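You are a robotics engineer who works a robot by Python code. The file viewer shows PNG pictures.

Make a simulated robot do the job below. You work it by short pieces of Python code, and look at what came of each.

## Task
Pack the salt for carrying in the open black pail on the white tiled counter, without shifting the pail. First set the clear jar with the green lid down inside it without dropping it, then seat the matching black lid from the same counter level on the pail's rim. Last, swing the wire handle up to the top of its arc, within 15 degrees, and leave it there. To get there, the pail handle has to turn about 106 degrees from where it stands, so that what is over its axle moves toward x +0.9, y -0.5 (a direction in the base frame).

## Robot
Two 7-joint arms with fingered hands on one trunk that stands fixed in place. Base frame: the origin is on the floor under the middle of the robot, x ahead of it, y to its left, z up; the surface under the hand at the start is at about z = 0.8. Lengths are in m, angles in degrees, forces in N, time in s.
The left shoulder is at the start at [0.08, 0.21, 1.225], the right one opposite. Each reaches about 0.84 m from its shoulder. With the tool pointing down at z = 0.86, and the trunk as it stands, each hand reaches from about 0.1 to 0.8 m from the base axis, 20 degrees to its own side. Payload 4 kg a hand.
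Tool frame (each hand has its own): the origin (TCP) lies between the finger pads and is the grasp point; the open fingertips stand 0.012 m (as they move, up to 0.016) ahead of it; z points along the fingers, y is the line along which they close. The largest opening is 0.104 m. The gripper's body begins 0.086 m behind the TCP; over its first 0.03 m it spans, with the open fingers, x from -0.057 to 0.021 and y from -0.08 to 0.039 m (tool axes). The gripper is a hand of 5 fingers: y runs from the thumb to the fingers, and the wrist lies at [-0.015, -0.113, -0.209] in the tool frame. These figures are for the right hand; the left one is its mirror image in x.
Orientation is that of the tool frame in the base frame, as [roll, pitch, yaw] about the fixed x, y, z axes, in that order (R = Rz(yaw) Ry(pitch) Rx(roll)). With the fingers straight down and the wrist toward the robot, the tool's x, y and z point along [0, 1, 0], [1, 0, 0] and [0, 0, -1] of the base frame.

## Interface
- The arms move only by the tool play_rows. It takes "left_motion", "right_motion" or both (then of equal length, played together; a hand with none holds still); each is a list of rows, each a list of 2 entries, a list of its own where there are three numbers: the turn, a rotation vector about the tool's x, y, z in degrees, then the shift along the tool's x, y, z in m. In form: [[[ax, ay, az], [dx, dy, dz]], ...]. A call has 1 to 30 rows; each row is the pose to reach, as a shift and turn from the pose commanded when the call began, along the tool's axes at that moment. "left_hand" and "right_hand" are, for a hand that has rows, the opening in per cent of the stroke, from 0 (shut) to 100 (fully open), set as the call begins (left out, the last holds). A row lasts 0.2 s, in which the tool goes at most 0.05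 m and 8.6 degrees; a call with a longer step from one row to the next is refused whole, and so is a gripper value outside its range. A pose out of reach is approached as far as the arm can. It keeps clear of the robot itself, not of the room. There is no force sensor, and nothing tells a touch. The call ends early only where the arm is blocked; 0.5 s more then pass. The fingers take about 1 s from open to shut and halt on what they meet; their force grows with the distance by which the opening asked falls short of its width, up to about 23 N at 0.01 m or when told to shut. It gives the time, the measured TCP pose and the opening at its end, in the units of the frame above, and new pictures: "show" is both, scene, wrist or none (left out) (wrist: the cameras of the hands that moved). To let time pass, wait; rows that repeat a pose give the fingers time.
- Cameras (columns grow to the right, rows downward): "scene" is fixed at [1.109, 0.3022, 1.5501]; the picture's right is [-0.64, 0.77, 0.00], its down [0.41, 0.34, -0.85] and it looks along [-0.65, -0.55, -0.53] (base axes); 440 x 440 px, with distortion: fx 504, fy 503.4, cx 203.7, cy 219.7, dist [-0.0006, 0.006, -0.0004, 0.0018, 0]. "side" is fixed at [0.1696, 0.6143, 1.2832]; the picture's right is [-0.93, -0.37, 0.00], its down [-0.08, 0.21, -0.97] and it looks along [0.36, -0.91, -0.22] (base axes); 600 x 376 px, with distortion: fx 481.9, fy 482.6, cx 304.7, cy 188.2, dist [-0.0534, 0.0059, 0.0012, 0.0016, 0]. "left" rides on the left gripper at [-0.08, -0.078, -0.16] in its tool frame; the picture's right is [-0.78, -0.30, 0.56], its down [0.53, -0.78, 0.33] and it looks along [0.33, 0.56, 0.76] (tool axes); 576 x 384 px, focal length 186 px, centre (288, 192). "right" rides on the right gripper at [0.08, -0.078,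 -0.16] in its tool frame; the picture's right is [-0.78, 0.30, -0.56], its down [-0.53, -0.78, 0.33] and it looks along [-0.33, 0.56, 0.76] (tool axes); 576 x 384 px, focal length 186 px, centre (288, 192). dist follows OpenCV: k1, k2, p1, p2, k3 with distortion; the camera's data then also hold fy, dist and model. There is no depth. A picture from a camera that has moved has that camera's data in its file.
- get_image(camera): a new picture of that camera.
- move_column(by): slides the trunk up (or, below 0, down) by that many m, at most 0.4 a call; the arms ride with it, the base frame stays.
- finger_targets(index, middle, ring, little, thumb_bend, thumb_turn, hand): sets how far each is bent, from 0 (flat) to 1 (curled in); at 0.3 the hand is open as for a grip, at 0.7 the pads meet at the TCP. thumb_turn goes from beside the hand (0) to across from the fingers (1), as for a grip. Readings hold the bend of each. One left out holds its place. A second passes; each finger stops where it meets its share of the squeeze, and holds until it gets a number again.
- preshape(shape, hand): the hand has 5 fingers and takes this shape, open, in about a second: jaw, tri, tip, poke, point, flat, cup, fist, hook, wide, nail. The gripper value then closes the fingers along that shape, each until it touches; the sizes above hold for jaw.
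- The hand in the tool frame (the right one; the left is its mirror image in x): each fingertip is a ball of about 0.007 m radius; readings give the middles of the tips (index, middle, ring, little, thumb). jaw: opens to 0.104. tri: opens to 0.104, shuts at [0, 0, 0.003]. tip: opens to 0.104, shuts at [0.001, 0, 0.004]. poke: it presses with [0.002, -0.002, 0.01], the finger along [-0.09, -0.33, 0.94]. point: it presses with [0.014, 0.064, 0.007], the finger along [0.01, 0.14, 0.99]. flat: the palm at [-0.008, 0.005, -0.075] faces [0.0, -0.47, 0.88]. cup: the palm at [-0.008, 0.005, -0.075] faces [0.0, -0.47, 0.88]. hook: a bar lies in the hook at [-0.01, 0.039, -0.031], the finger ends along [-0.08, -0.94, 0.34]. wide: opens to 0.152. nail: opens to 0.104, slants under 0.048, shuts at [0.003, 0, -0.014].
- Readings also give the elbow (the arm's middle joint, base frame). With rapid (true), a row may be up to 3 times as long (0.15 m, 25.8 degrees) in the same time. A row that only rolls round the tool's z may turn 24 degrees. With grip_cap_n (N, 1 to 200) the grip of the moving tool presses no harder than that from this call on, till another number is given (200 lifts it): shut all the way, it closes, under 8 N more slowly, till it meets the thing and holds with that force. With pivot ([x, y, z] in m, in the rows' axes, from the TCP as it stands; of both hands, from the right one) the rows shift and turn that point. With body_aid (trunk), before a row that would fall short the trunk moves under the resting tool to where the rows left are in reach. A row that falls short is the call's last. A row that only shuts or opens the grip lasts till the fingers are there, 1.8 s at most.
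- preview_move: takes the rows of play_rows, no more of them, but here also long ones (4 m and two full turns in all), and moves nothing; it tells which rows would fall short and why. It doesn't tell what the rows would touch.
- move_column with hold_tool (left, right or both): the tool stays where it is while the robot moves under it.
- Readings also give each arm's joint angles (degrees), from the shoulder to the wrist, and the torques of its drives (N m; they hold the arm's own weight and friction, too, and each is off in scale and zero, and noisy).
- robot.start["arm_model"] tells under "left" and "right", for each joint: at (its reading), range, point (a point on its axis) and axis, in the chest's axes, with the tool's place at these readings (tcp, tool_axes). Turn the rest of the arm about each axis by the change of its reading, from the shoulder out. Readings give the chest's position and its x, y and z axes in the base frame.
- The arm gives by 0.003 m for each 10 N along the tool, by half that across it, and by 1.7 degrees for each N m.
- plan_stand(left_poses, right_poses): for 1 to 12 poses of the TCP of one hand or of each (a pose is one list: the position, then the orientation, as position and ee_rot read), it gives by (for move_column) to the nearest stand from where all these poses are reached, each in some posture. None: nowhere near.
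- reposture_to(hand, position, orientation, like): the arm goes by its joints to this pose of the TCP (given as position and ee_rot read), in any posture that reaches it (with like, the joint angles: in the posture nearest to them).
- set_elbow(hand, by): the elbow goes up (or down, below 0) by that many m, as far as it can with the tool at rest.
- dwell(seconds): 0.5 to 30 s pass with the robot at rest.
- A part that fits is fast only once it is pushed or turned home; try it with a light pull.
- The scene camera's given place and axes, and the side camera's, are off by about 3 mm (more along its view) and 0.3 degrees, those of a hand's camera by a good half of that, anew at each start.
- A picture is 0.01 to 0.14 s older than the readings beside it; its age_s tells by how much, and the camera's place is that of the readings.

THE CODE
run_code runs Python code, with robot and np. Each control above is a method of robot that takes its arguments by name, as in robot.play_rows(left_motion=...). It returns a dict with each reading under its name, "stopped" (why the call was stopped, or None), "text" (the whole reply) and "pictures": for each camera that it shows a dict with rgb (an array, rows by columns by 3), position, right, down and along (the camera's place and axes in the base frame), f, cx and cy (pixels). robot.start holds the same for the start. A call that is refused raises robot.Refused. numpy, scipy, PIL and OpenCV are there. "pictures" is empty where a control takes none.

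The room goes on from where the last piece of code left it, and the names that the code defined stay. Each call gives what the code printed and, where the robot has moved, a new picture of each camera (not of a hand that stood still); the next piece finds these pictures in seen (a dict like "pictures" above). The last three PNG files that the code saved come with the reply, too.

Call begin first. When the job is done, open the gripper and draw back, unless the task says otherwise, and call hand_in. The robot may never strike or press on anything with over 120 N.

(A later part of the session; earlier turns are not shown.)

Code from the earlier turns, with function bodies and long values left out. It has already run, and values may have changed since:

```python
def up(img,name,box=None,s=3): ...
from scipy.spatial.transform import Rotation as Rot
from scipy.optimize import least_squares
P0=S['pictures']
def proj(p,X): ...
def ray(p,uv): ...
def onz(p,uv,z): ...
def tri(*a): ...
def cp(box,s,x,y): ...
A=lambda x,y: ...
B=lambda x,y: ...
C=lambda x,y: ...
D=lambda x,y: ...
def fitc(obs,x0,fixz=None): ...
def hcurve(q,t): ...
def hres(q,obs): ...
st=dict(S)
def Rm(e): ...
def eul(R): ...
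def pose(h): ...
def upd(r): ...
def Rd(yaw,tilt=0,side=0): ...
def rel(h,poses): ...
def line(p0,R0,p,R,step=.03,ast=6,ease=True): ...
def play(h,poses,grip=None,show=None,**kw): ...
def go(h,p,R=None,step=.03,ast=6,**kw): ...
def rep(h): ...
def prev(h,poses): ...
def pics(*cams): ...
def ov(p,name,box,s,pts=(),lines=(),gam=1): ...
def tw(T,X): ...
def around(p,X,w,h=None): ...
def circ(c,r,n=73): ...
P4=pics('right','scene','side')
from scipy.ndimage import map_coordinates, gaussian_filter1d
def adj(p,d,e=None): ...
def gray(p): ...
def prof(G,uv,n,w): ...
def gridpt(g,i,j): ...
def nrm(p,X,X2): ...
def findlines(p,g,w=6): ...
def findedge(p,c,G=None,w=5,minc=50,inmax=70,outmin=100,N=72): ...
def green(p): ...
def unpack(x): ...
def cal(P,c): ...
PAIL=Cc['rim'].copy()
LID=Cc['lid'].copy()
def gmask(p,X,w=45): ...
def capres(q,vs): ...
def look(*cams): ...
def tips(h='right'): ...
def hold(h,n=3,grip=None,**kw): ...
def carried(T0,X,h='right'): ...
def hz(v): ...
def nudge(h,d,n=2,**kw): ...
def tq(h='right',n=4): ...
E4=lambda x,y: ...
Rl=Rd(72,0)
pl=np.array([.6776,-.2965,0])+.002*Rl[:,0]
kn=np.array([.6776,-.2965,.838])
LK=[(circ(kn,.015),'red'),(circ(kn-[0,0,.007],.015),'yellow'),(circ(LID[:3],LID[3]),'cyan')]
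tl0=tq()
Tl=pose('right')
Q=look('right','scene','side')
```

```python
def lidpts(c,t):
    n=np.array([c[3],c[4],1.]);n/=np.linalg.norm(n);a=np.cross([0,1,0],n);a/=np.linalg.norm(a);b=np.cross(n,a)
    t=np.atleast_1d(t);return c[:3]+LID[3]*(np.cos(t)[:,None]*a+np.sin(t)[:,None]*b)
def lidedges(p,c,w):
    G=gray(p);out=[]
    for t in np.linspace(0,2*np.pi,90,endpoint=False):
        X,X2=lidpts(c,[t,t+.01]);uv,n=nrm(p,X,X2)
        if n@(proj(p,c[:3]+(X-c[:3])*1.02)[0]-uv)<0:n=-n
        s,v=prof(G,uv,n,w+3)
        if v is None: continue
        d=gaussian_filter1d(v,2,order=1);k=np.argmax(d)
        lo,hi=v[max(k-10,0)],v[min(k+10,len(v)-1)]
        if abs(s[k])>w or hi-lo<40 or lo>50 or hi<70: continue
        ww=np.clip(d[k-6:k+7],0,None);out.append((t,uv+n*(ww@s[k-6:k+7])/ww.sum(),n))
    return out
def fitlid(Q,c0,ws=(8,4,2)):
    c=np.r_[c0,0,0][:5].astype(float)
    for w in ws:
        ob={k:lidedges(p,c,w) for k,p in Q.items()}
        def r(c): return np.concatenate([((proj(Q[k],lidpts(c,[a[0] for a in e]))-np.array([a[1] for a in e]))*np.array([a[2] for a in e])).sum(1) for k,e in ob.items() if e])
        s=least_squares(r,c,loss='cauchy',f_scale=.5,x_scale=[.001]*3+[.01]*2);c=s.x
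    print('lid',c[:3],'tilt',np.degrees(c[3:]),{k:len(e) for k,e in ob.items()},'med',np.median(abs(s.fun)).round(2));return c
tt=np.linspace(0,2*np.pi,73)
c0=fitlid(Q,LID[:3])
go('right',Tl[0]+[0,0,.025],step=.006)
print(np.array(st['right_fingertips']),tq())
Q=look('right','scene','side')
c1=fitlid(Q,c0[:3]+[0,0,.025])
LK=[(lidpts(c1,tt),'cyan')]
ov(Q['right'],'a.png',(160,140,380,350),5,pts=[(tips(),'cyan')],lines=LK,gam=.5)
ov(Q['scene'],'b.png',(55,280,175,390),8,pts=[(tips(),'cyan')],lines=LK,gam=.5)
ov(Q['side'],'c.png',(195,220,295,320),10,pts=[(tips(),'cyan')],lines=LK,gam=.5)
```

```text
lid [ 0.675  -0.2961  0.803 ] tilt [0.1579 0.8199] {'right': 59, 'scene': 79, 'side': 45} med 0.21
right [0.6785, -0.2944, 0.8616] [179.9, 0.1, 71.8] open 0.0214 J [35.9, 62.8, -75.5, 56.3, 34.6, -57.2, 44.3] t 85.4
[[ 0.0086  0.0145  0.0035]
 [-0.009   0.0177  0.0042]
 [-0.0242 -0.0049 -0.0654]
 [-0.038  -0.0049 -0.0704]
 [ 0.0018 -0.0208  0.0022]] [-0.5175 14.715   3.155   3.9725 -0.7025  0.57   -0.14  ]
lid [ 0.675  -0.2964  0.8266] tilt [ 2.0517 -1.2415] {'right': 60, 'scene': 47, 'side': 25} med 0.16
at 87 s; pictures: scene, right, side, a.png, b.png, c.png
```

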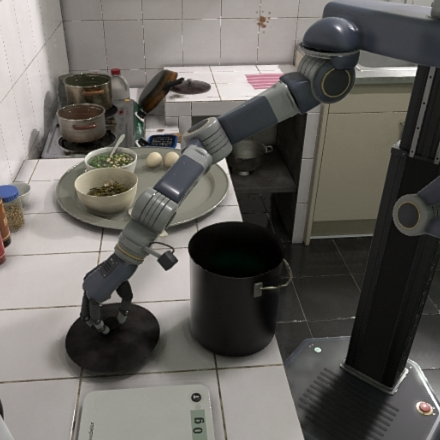

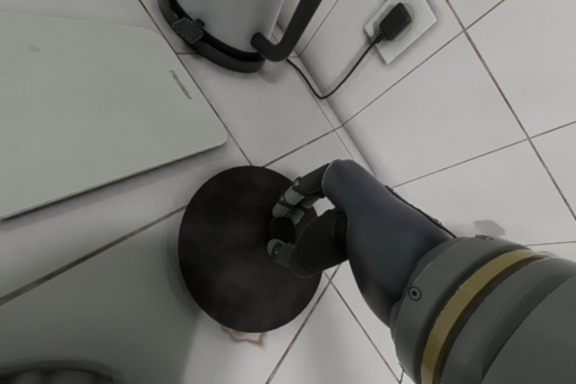

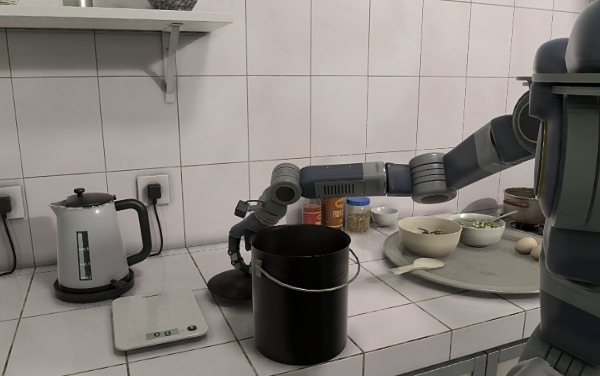

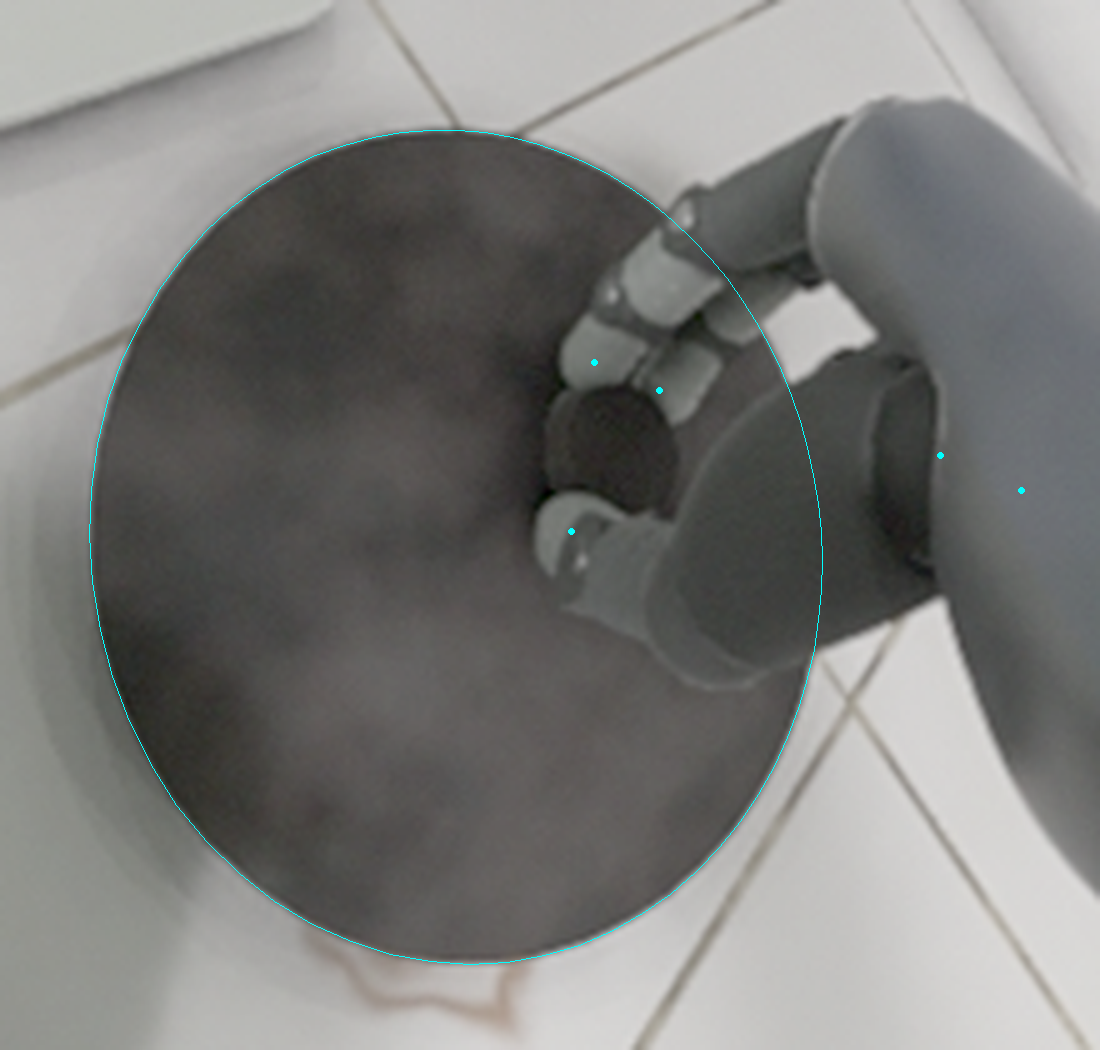

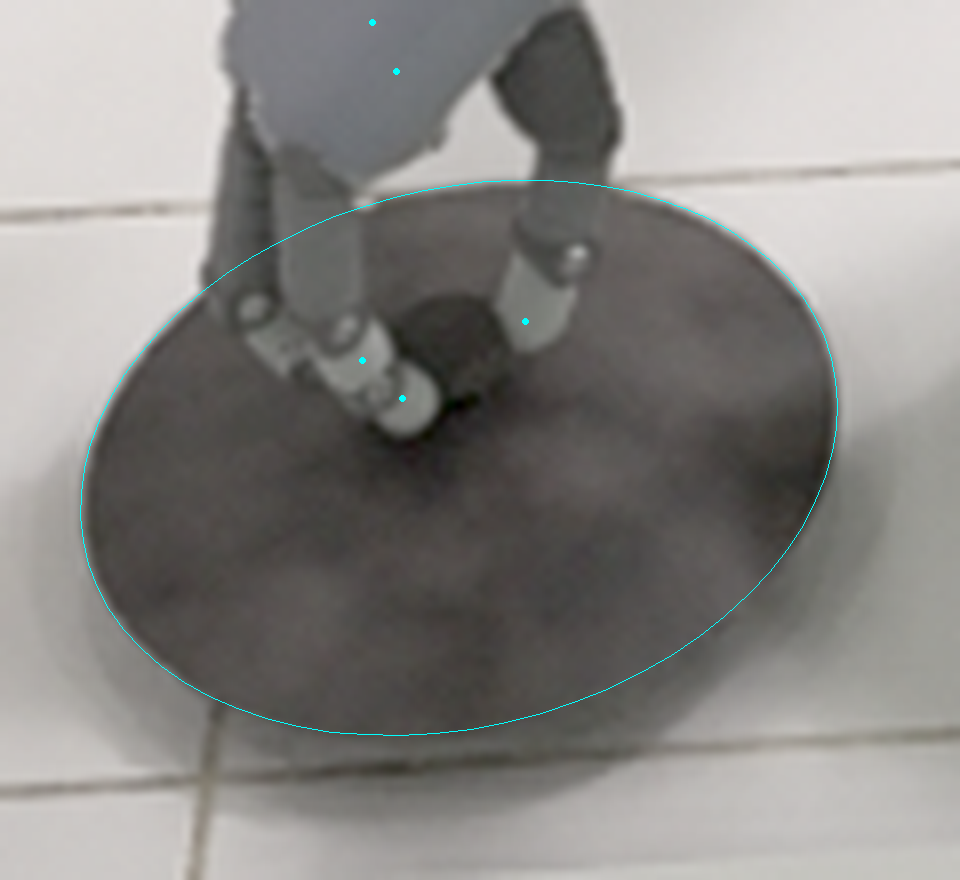

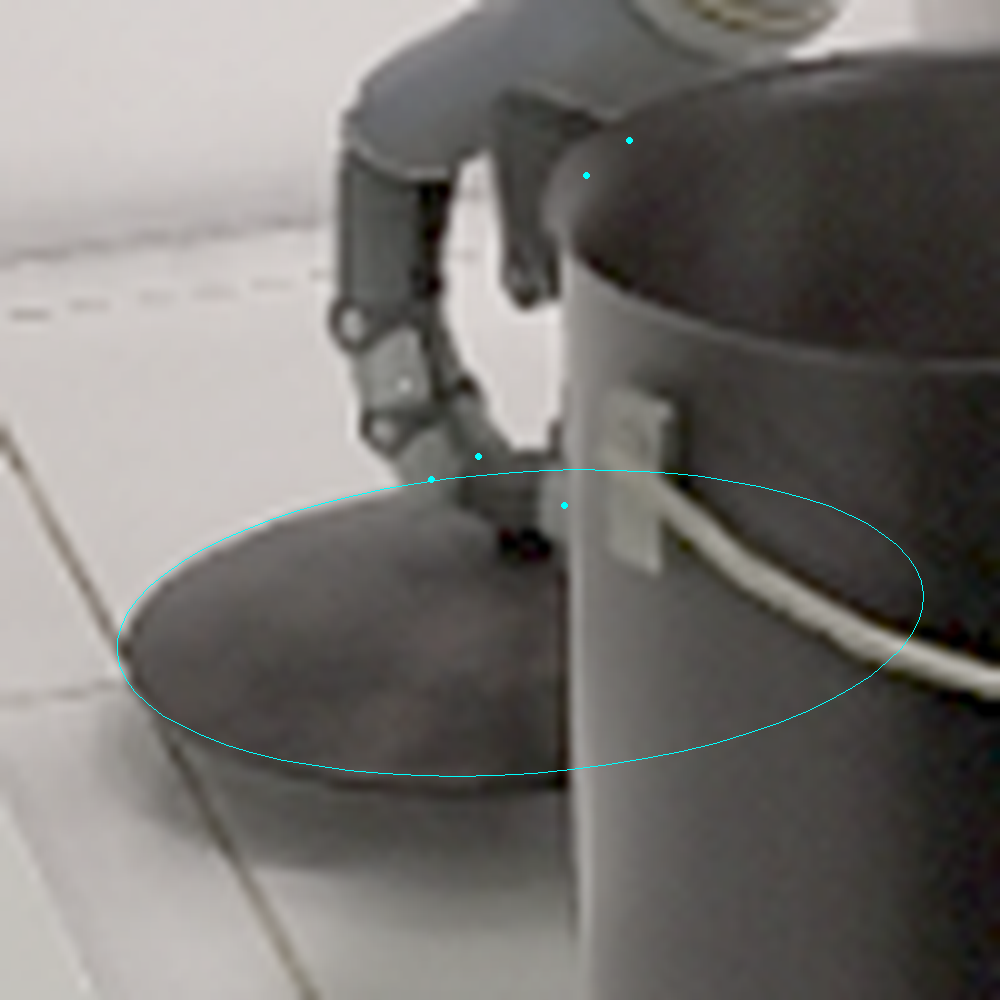

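```python
T=pose('right');lt=(c1[:3]-T[0])@T[1]
go('right',[.67,-.295,1.10],Rl,step=.018)
go('right',[.62,-.27,1.10],Rd(85),step=.015,ast=3)
print(np.array(st['right_fingertips']))
Q=look('right','scene','side')
c2=fitlid(Q,tw(pose('right'),lt)[0]);T=pose('right');print(lt,(c2[:3]-T[0])@T[1])
LK=[(lidpts(c2,tt),'cyan')]
ov(Q['right'],'a.png',(160,140,380,350),5,lines=LK,gam=.5)
ov(Q['scene'],'b.png',around(Q['scene'],c2[:3],70,60),7,lines=LK,gam=.5)
ov(Q['side'],'c.png',around(Q['side'],c2[:3],60,40),10,lines=LK,gam=.5)
```

```text
right [0.6687, -0.2972, 1.0993] [-179.7, -0.1, 71.9] open 0.0216 J [36.9, 86.4, -63.7, 64.1, 51.0, -83.0, 38.4] t 90.1
right [0.6208, -0.2699, 1.1006] [179.7, -0.4, 85.1] open 0.0217 J [44.1, 82.3, -62.4, 79.6, 55.8, -83.6, 32.0] t 92.1
[[ 0.0081  0.0149  0.0039]
 [-0.009   0.0174  0.0043]
 [-0.0242 -0.0049 -0.0654]
 [-0.038  -0.0049 -0.0704]
 [ 0.0002 -0.0208  0.003 ]]
lid [ 0.6179 -0.2732  1.0626] tilt [ 1.2523 -0.2803] {'right': 71, 'scene': 73, 'side': 47} med 0.3
[-0.0029 -0.0026  0.0348] [-0.0038 -0.0029  0.0379]
at 92 s; pictures: scene, right, side, a.png, b.png, c.png
```

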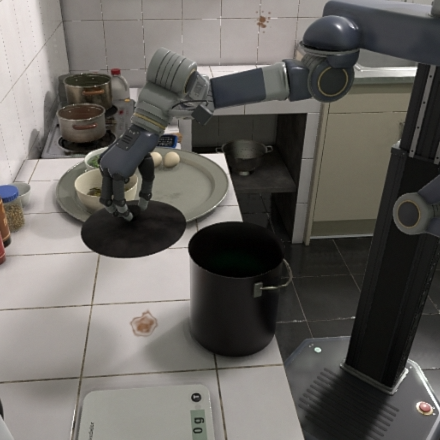

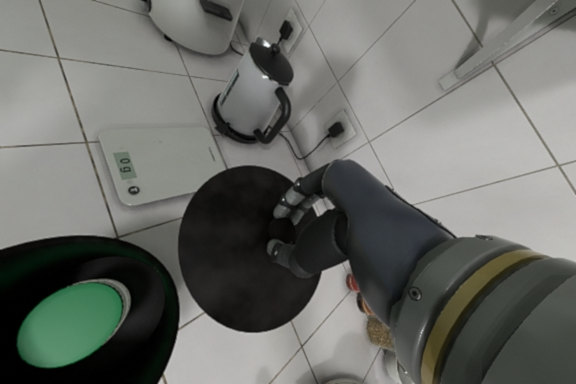

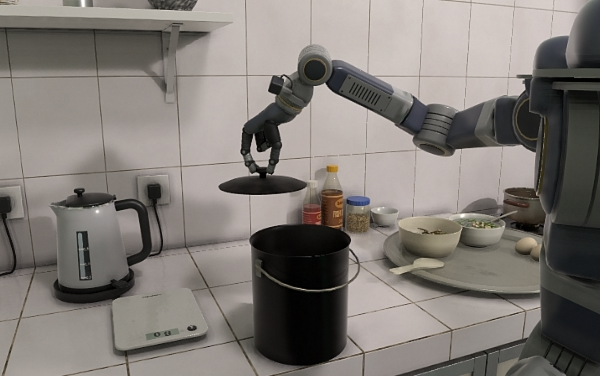

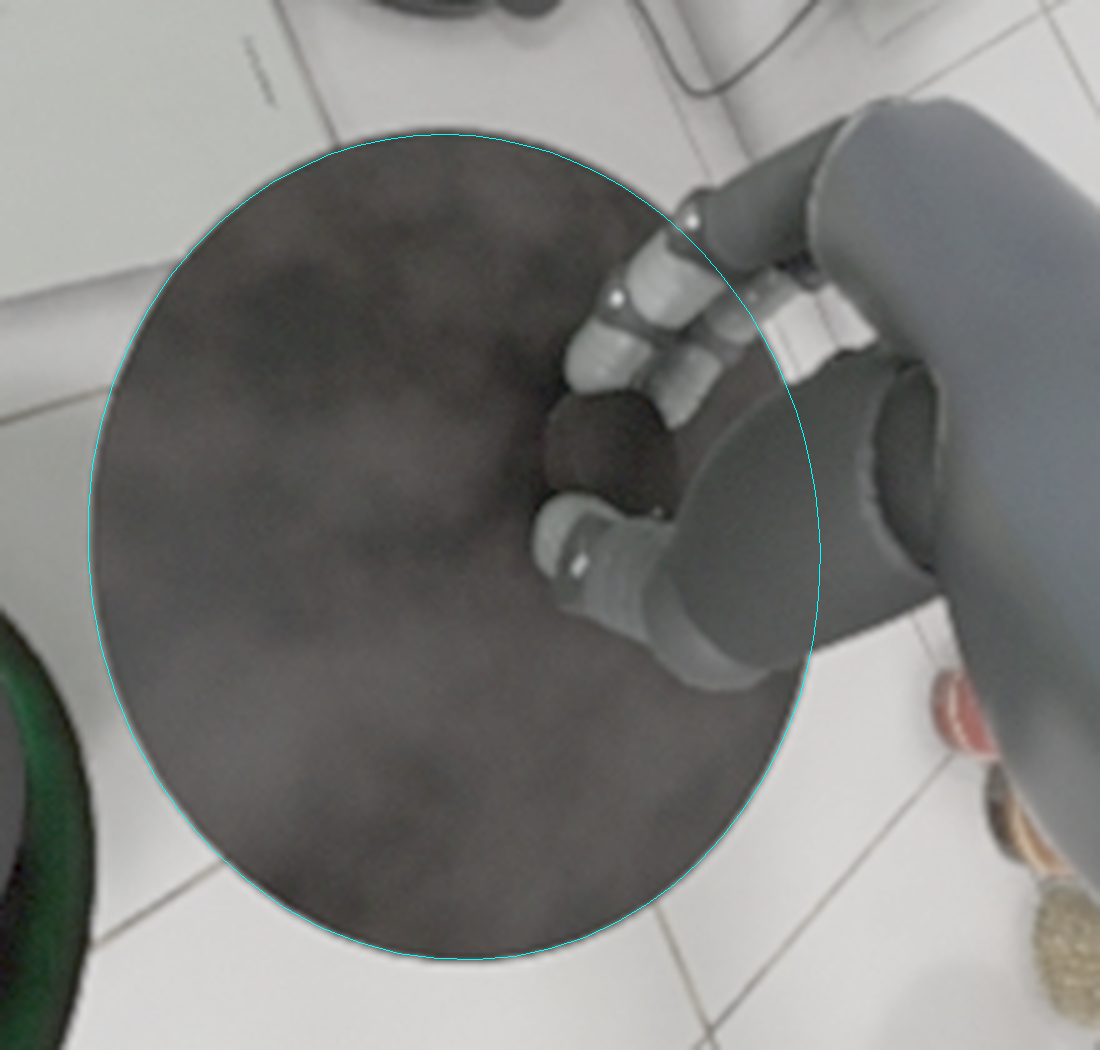

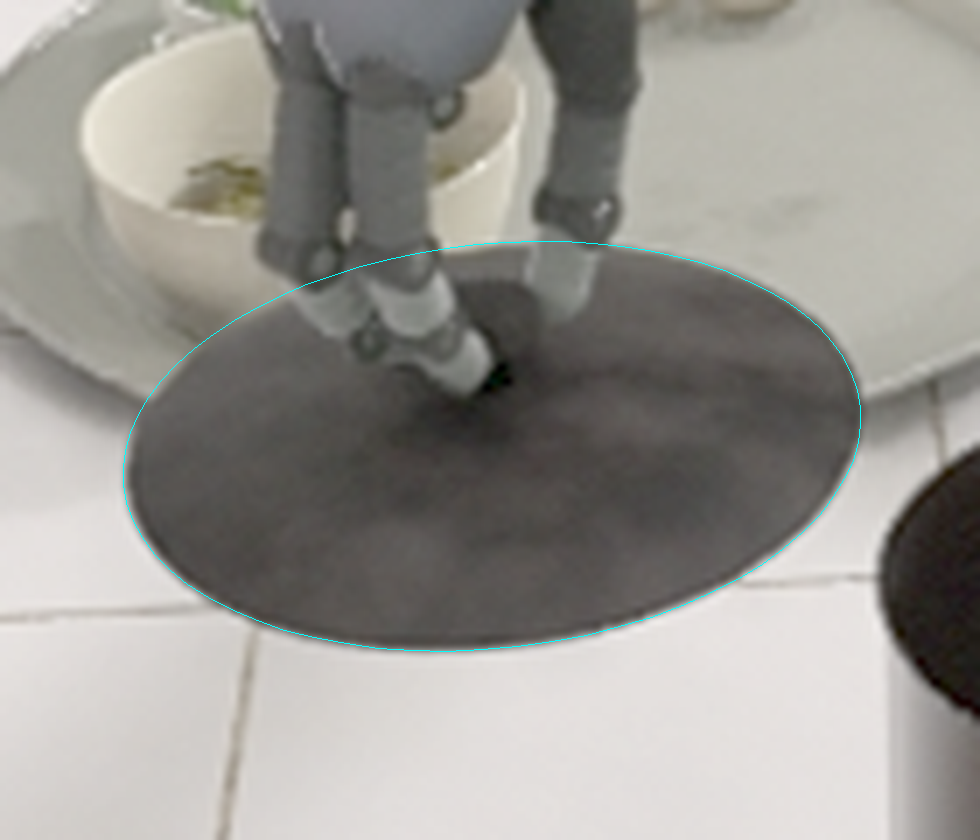

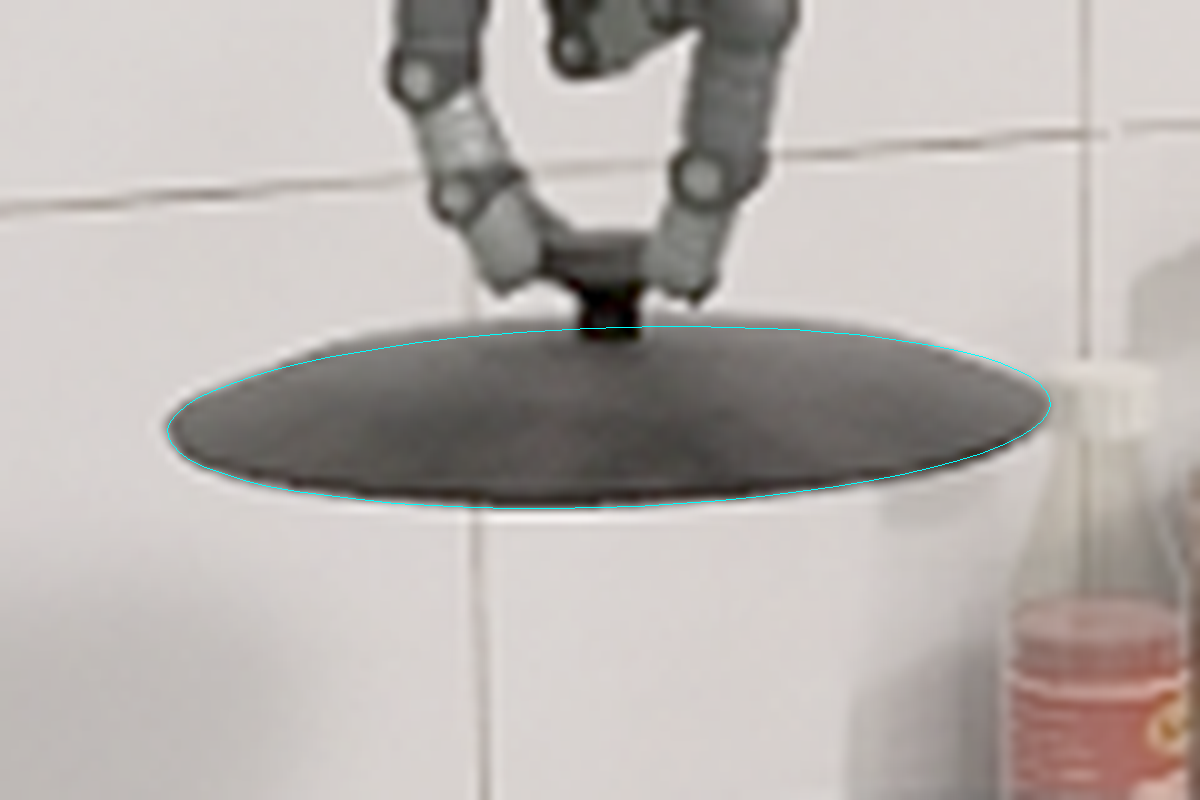

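```python
lt=(c2[:3]-T[0])@T[1]
nl=np.array([c2[3],c2[4],1.]);nl/=np.linalg.norm(nl);nt=nl@T[1]
def levelR(R):
    n=R@nt;ax=np.cross(n,[0,0,1.]);return Rot.from_rotvec(ax).as_matrix()@R
Rq=levelR(Rd(97));print(eul(Rq))
tgt=lambda z:np.array([PAIL[0],PAIL[1],z])-Rq@lt
go('right',tgt(1.06),Rq,step=.015,ast=3)
go('right',tgt(1.025),Rq,step=.008)
Q=look('right','scene','side')
c3=fitlid(Q,tw(pose('right'),lt)[0],ws=(3,2));print(tw(pose('right'),lt)[0],PAIL)
LK=[(lidpts(c3,tt),'cyan'),(circ(PAIL[:3],PAIL[3]),'red')]
ov(Q['right'],'a.png',(150,140,380,350),5,lines=LK,gam=.5)
ov(Q['scene'],'b.png',around(Q['scene'],c3[:3],70,60),7,lines=LK,gam=.5)
ov(Q['side'],'c.png',around(Q['side'],c3[:3],65,45),10,lines=LK,gam=.5)
```

```text
[178.4287  -0.2276  97.0031]
right [0.4829, -0.1438, 1.0967] [178.6, 0.0, 97.1] open 0.0214 J [43.1, 79.5, -63.6, 113.1, 57.3, -95.9, 50.3] t 95.5
right [0.4826, -0.1407, 1.0631] [178.3, -0.2, 97.1] open 0.0214 J [45.0, 74.9, -69.1, 115.0, 52.0, -92.0, 51.1] t 97.5
lid [ 0.4798 -0.1433  1.0269] tilt [-0.2261 -1.4164] {'right': 66, 'scene': 12, 'side': 19} med 0.14
[ 0.4813 -0.1445  1.0251] [ 0.481  -0.146   1.0016  0.0904]
at 97 s; pictures: scene, right, side, a.png, b.png, c.png
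```

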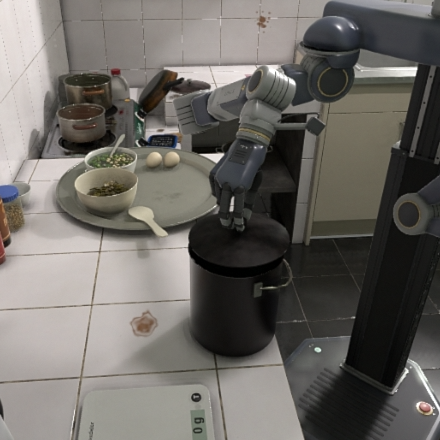

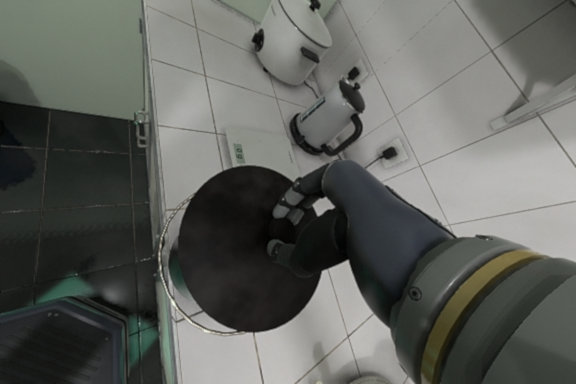

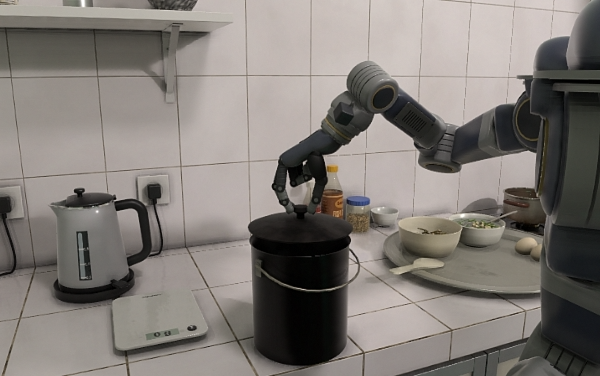

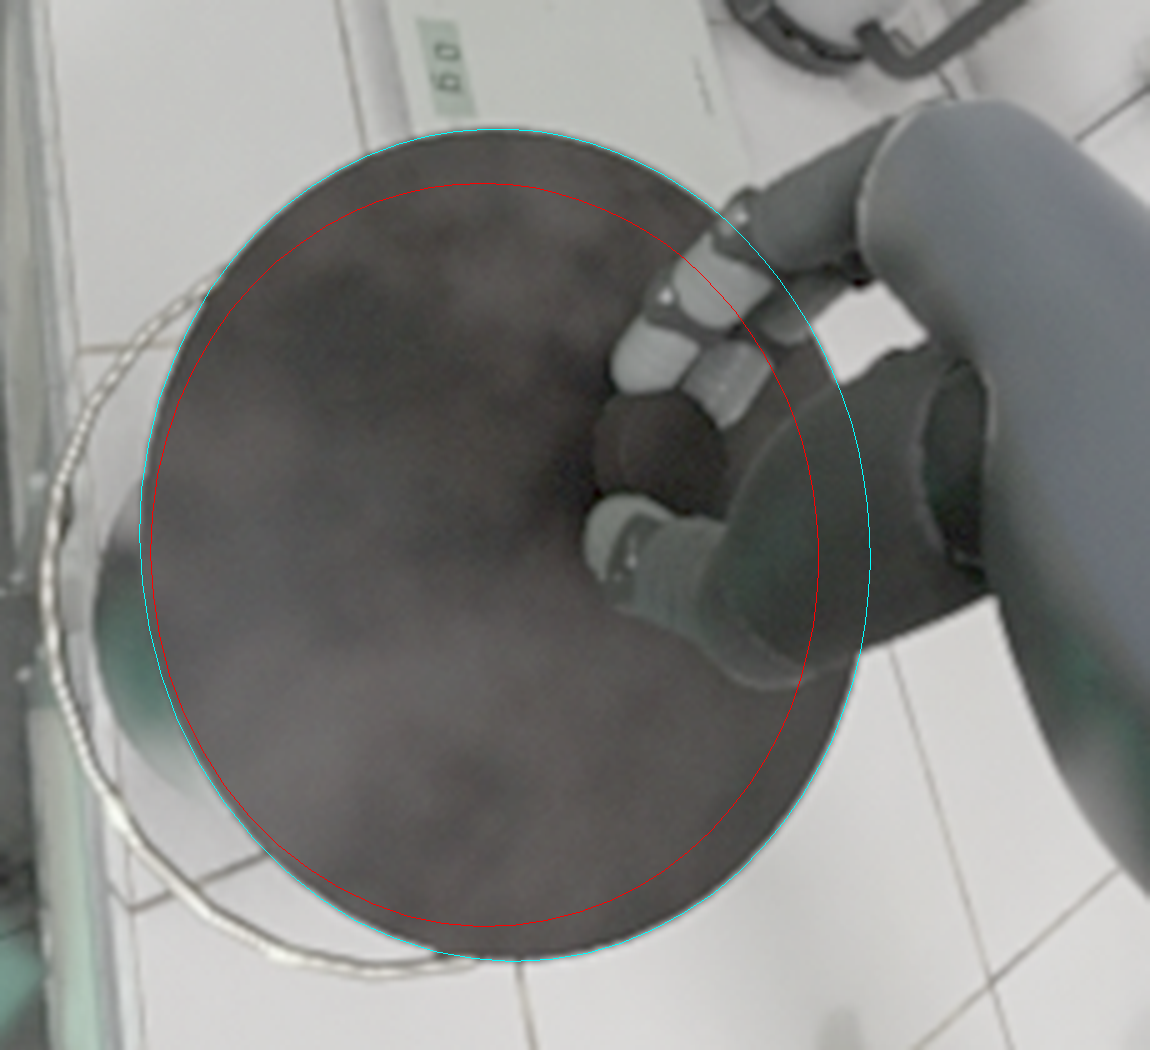

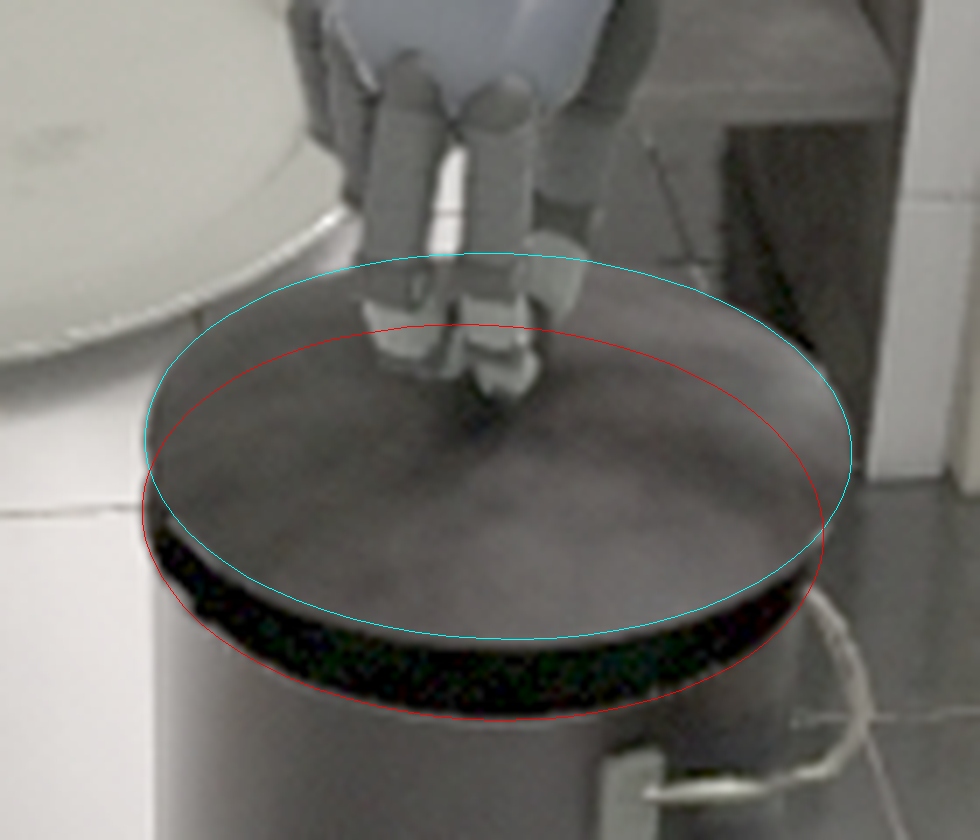

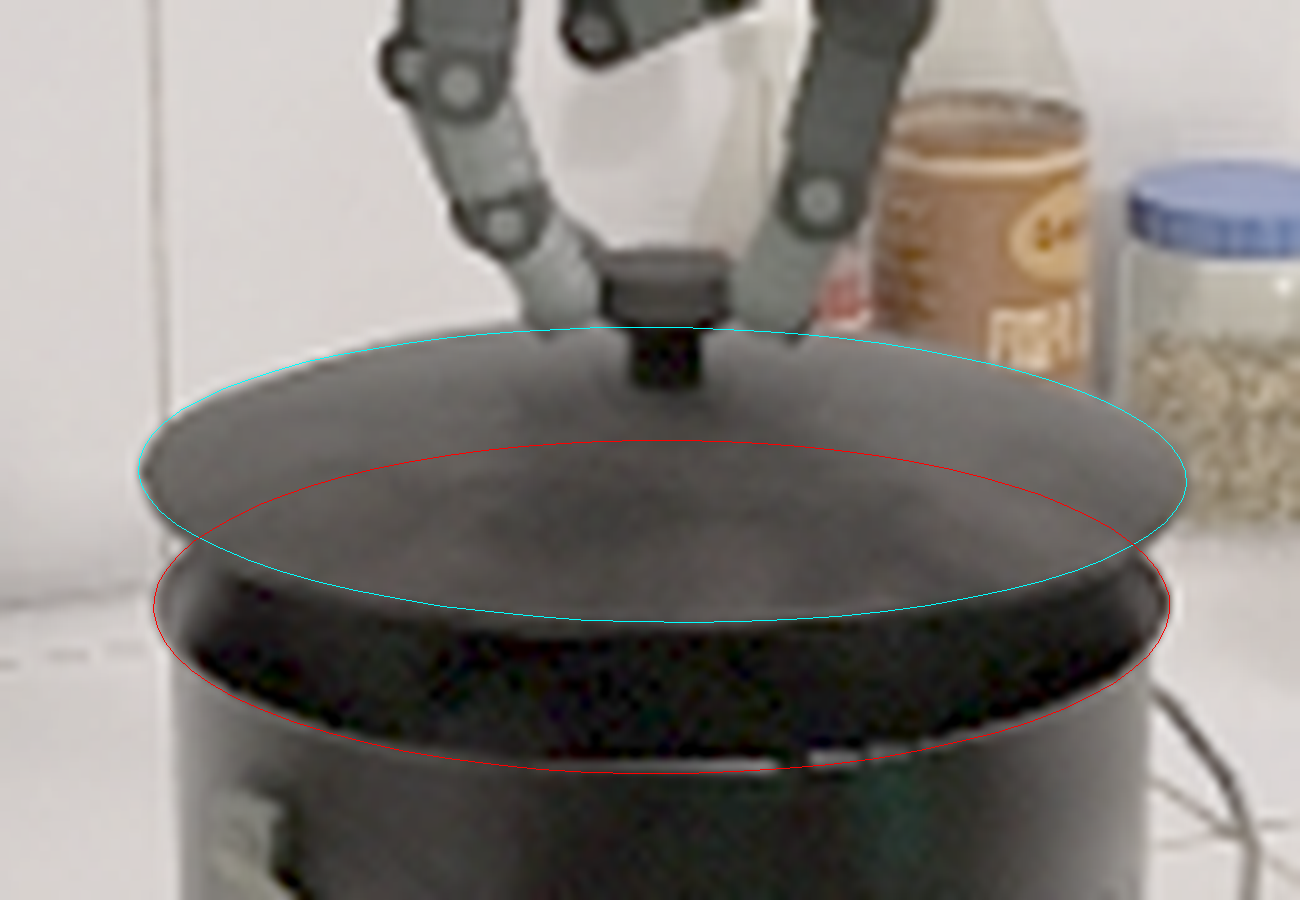

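```python
nudge('right',[.0012,-.0028,-.016],n=4);rep('right')
Q=look('right','scene','side')
c3=fitlid(Q,tw(pose('right'),lt)[0],ws=(3,2));print(tw(pose('right'),lt)[0],PAIL,tq())
LK=[(circ([PAIL[0],PAIL[1],c3[2]-.001],LID[3]),'cyan')]
ov(Q['scene'],'b.png',around(Q['scene'],c3[:3],62,50),10,lines=LK,gam=.5)
ov(Q['side'],'c.png',around(Q['side'],c3[:3],65,45),10,lines=LK,gam=.5)
```

```text
right [0.482, -0.1443, 1.0466] [178.4, -0.4, 97.1] open 0.0215 J [46.2, 72.6, -71.4, 115.3, 49.6, -90.1, 50.5] t 98.6
lid [ 0.4795 -0.1451  1.0123] tilt [ 0.5738 -1.5173] {'right': 64, 'scene': 25, 'side': 22} med 0.15
[ 0.4807 -0.148   1.0086] [ 0.481  -0.146   1.0016  0.0904] [-0.3175  9.48    3.7425  1.855  -0.95    0.5175 -0.12  ]
at 100 s; pictures: scene, right, side, b.png, c.png
```

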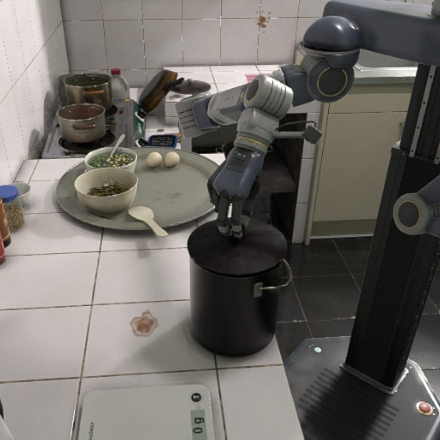

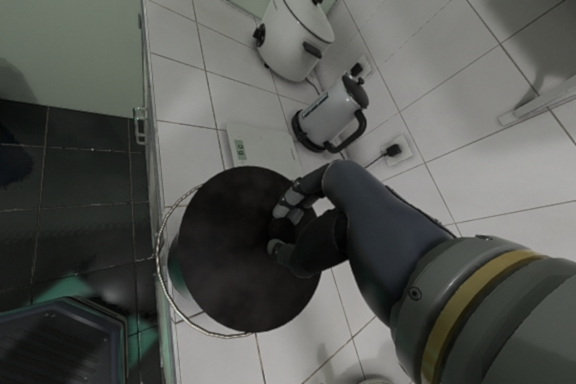

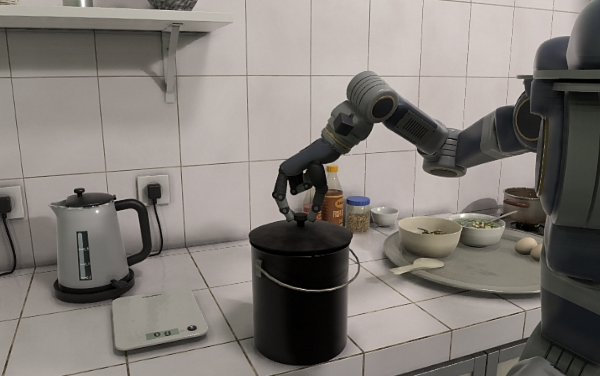

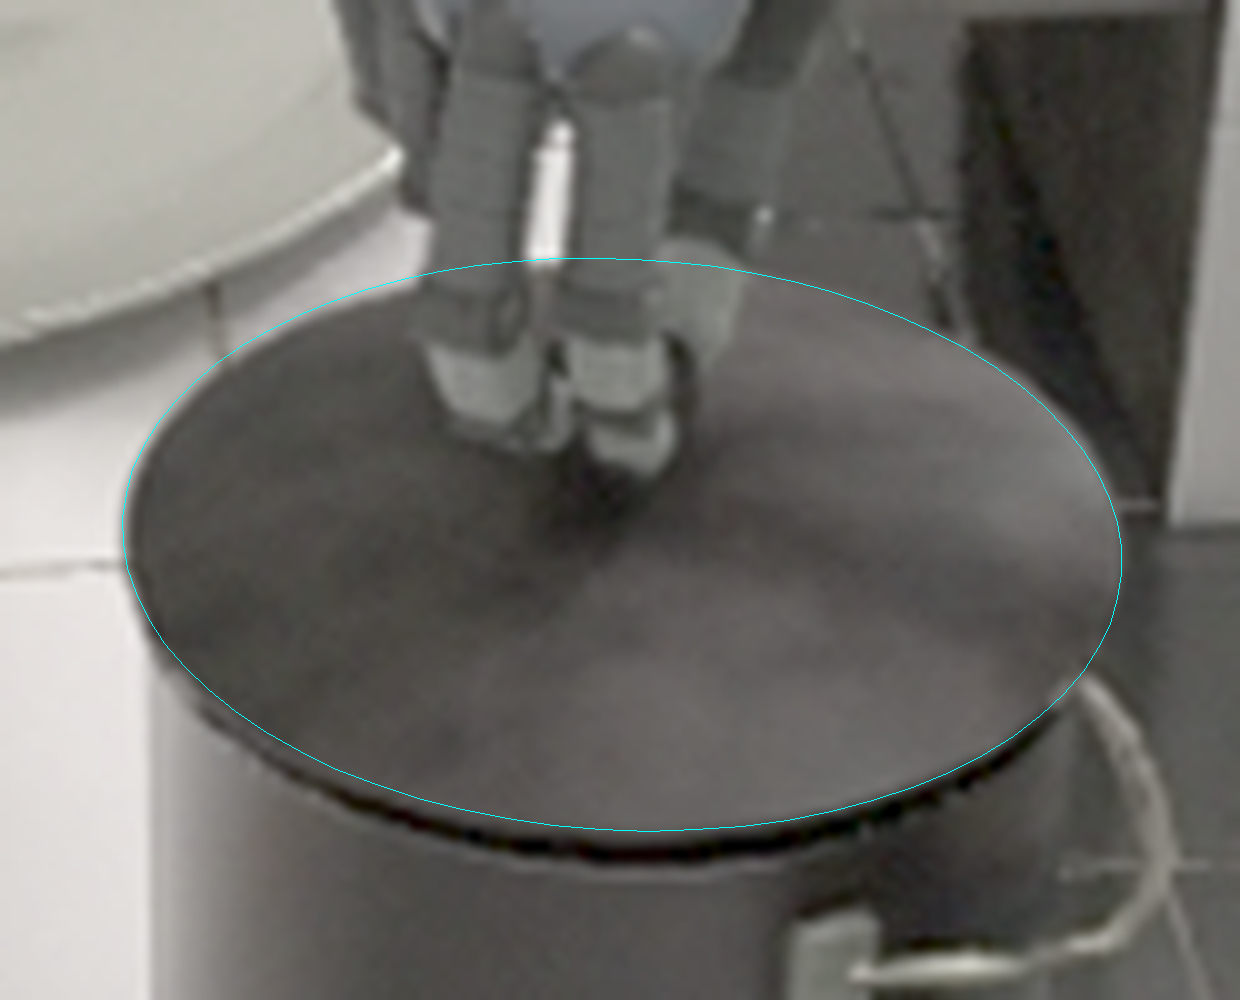

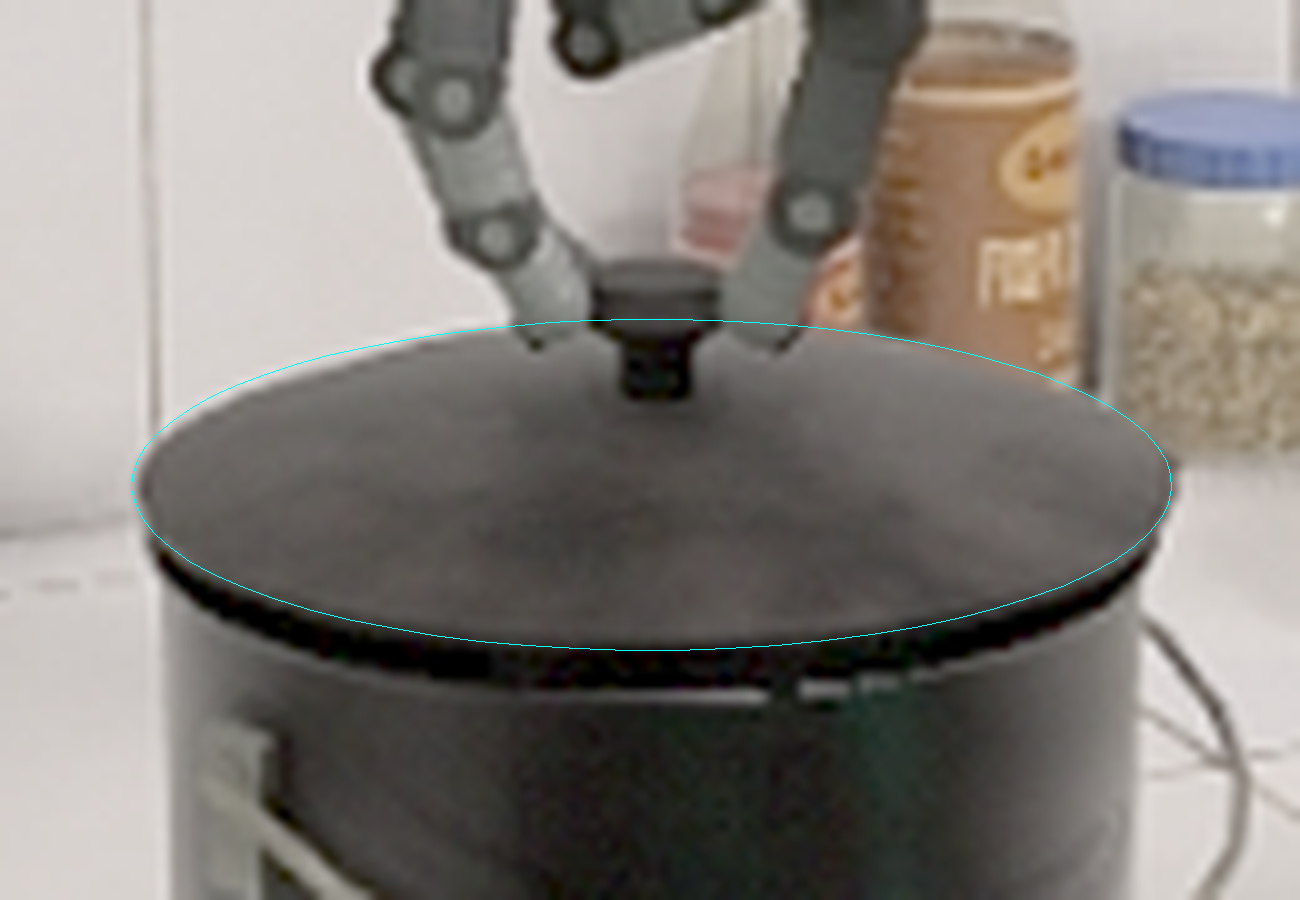

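```python
nudge('right',[.001,0,-.004]);t=tq();print(st['right_position'],t)
for i in range(5):
    nudge('right',[0,0,-.002]);t=tq(n=3);print(st['right_position'],st['right_ee_rot'],st['right_opening'],t)
    if t[5]<.33: break
Q=look('right','scene','side')
c3=fitlid(Q,[PAIL[0],PAIL[1],1.003],ws=(3,2))
LK=[(circ([PAIL[0],PAIL[1],1.003],LID[3]),'cyan')]
ov(Q['scene'],'b.png',around(Q['scene'],c3[:3],62,50),10,lines=LK,gam=.5)
ov(Q['side'],'c.png',around(Q['side'],c3[:3],65,45),10,gam=.5)
```

```text
[0.4845, -0.1434, 1.0432] [-0.4225  9.6     3.66    1.635  -0.9325  0.4975 -0.075 ]
[0.4829, -0.1435, 1.0423] [178.3, -0.3, 97.1] 0.0216 [-0.0167  8.9133  3.0933  1.55   -0.6167  0.1    -0.22  ]
lid [ 0.4818 -0.1467  1.0069] tilt [-0.0081 -0.0899] {'right': 62, 'scene': 31, 'side': 31} med 0.17
at 103 s; pictures: scene, right, side, b.png, c.png
```

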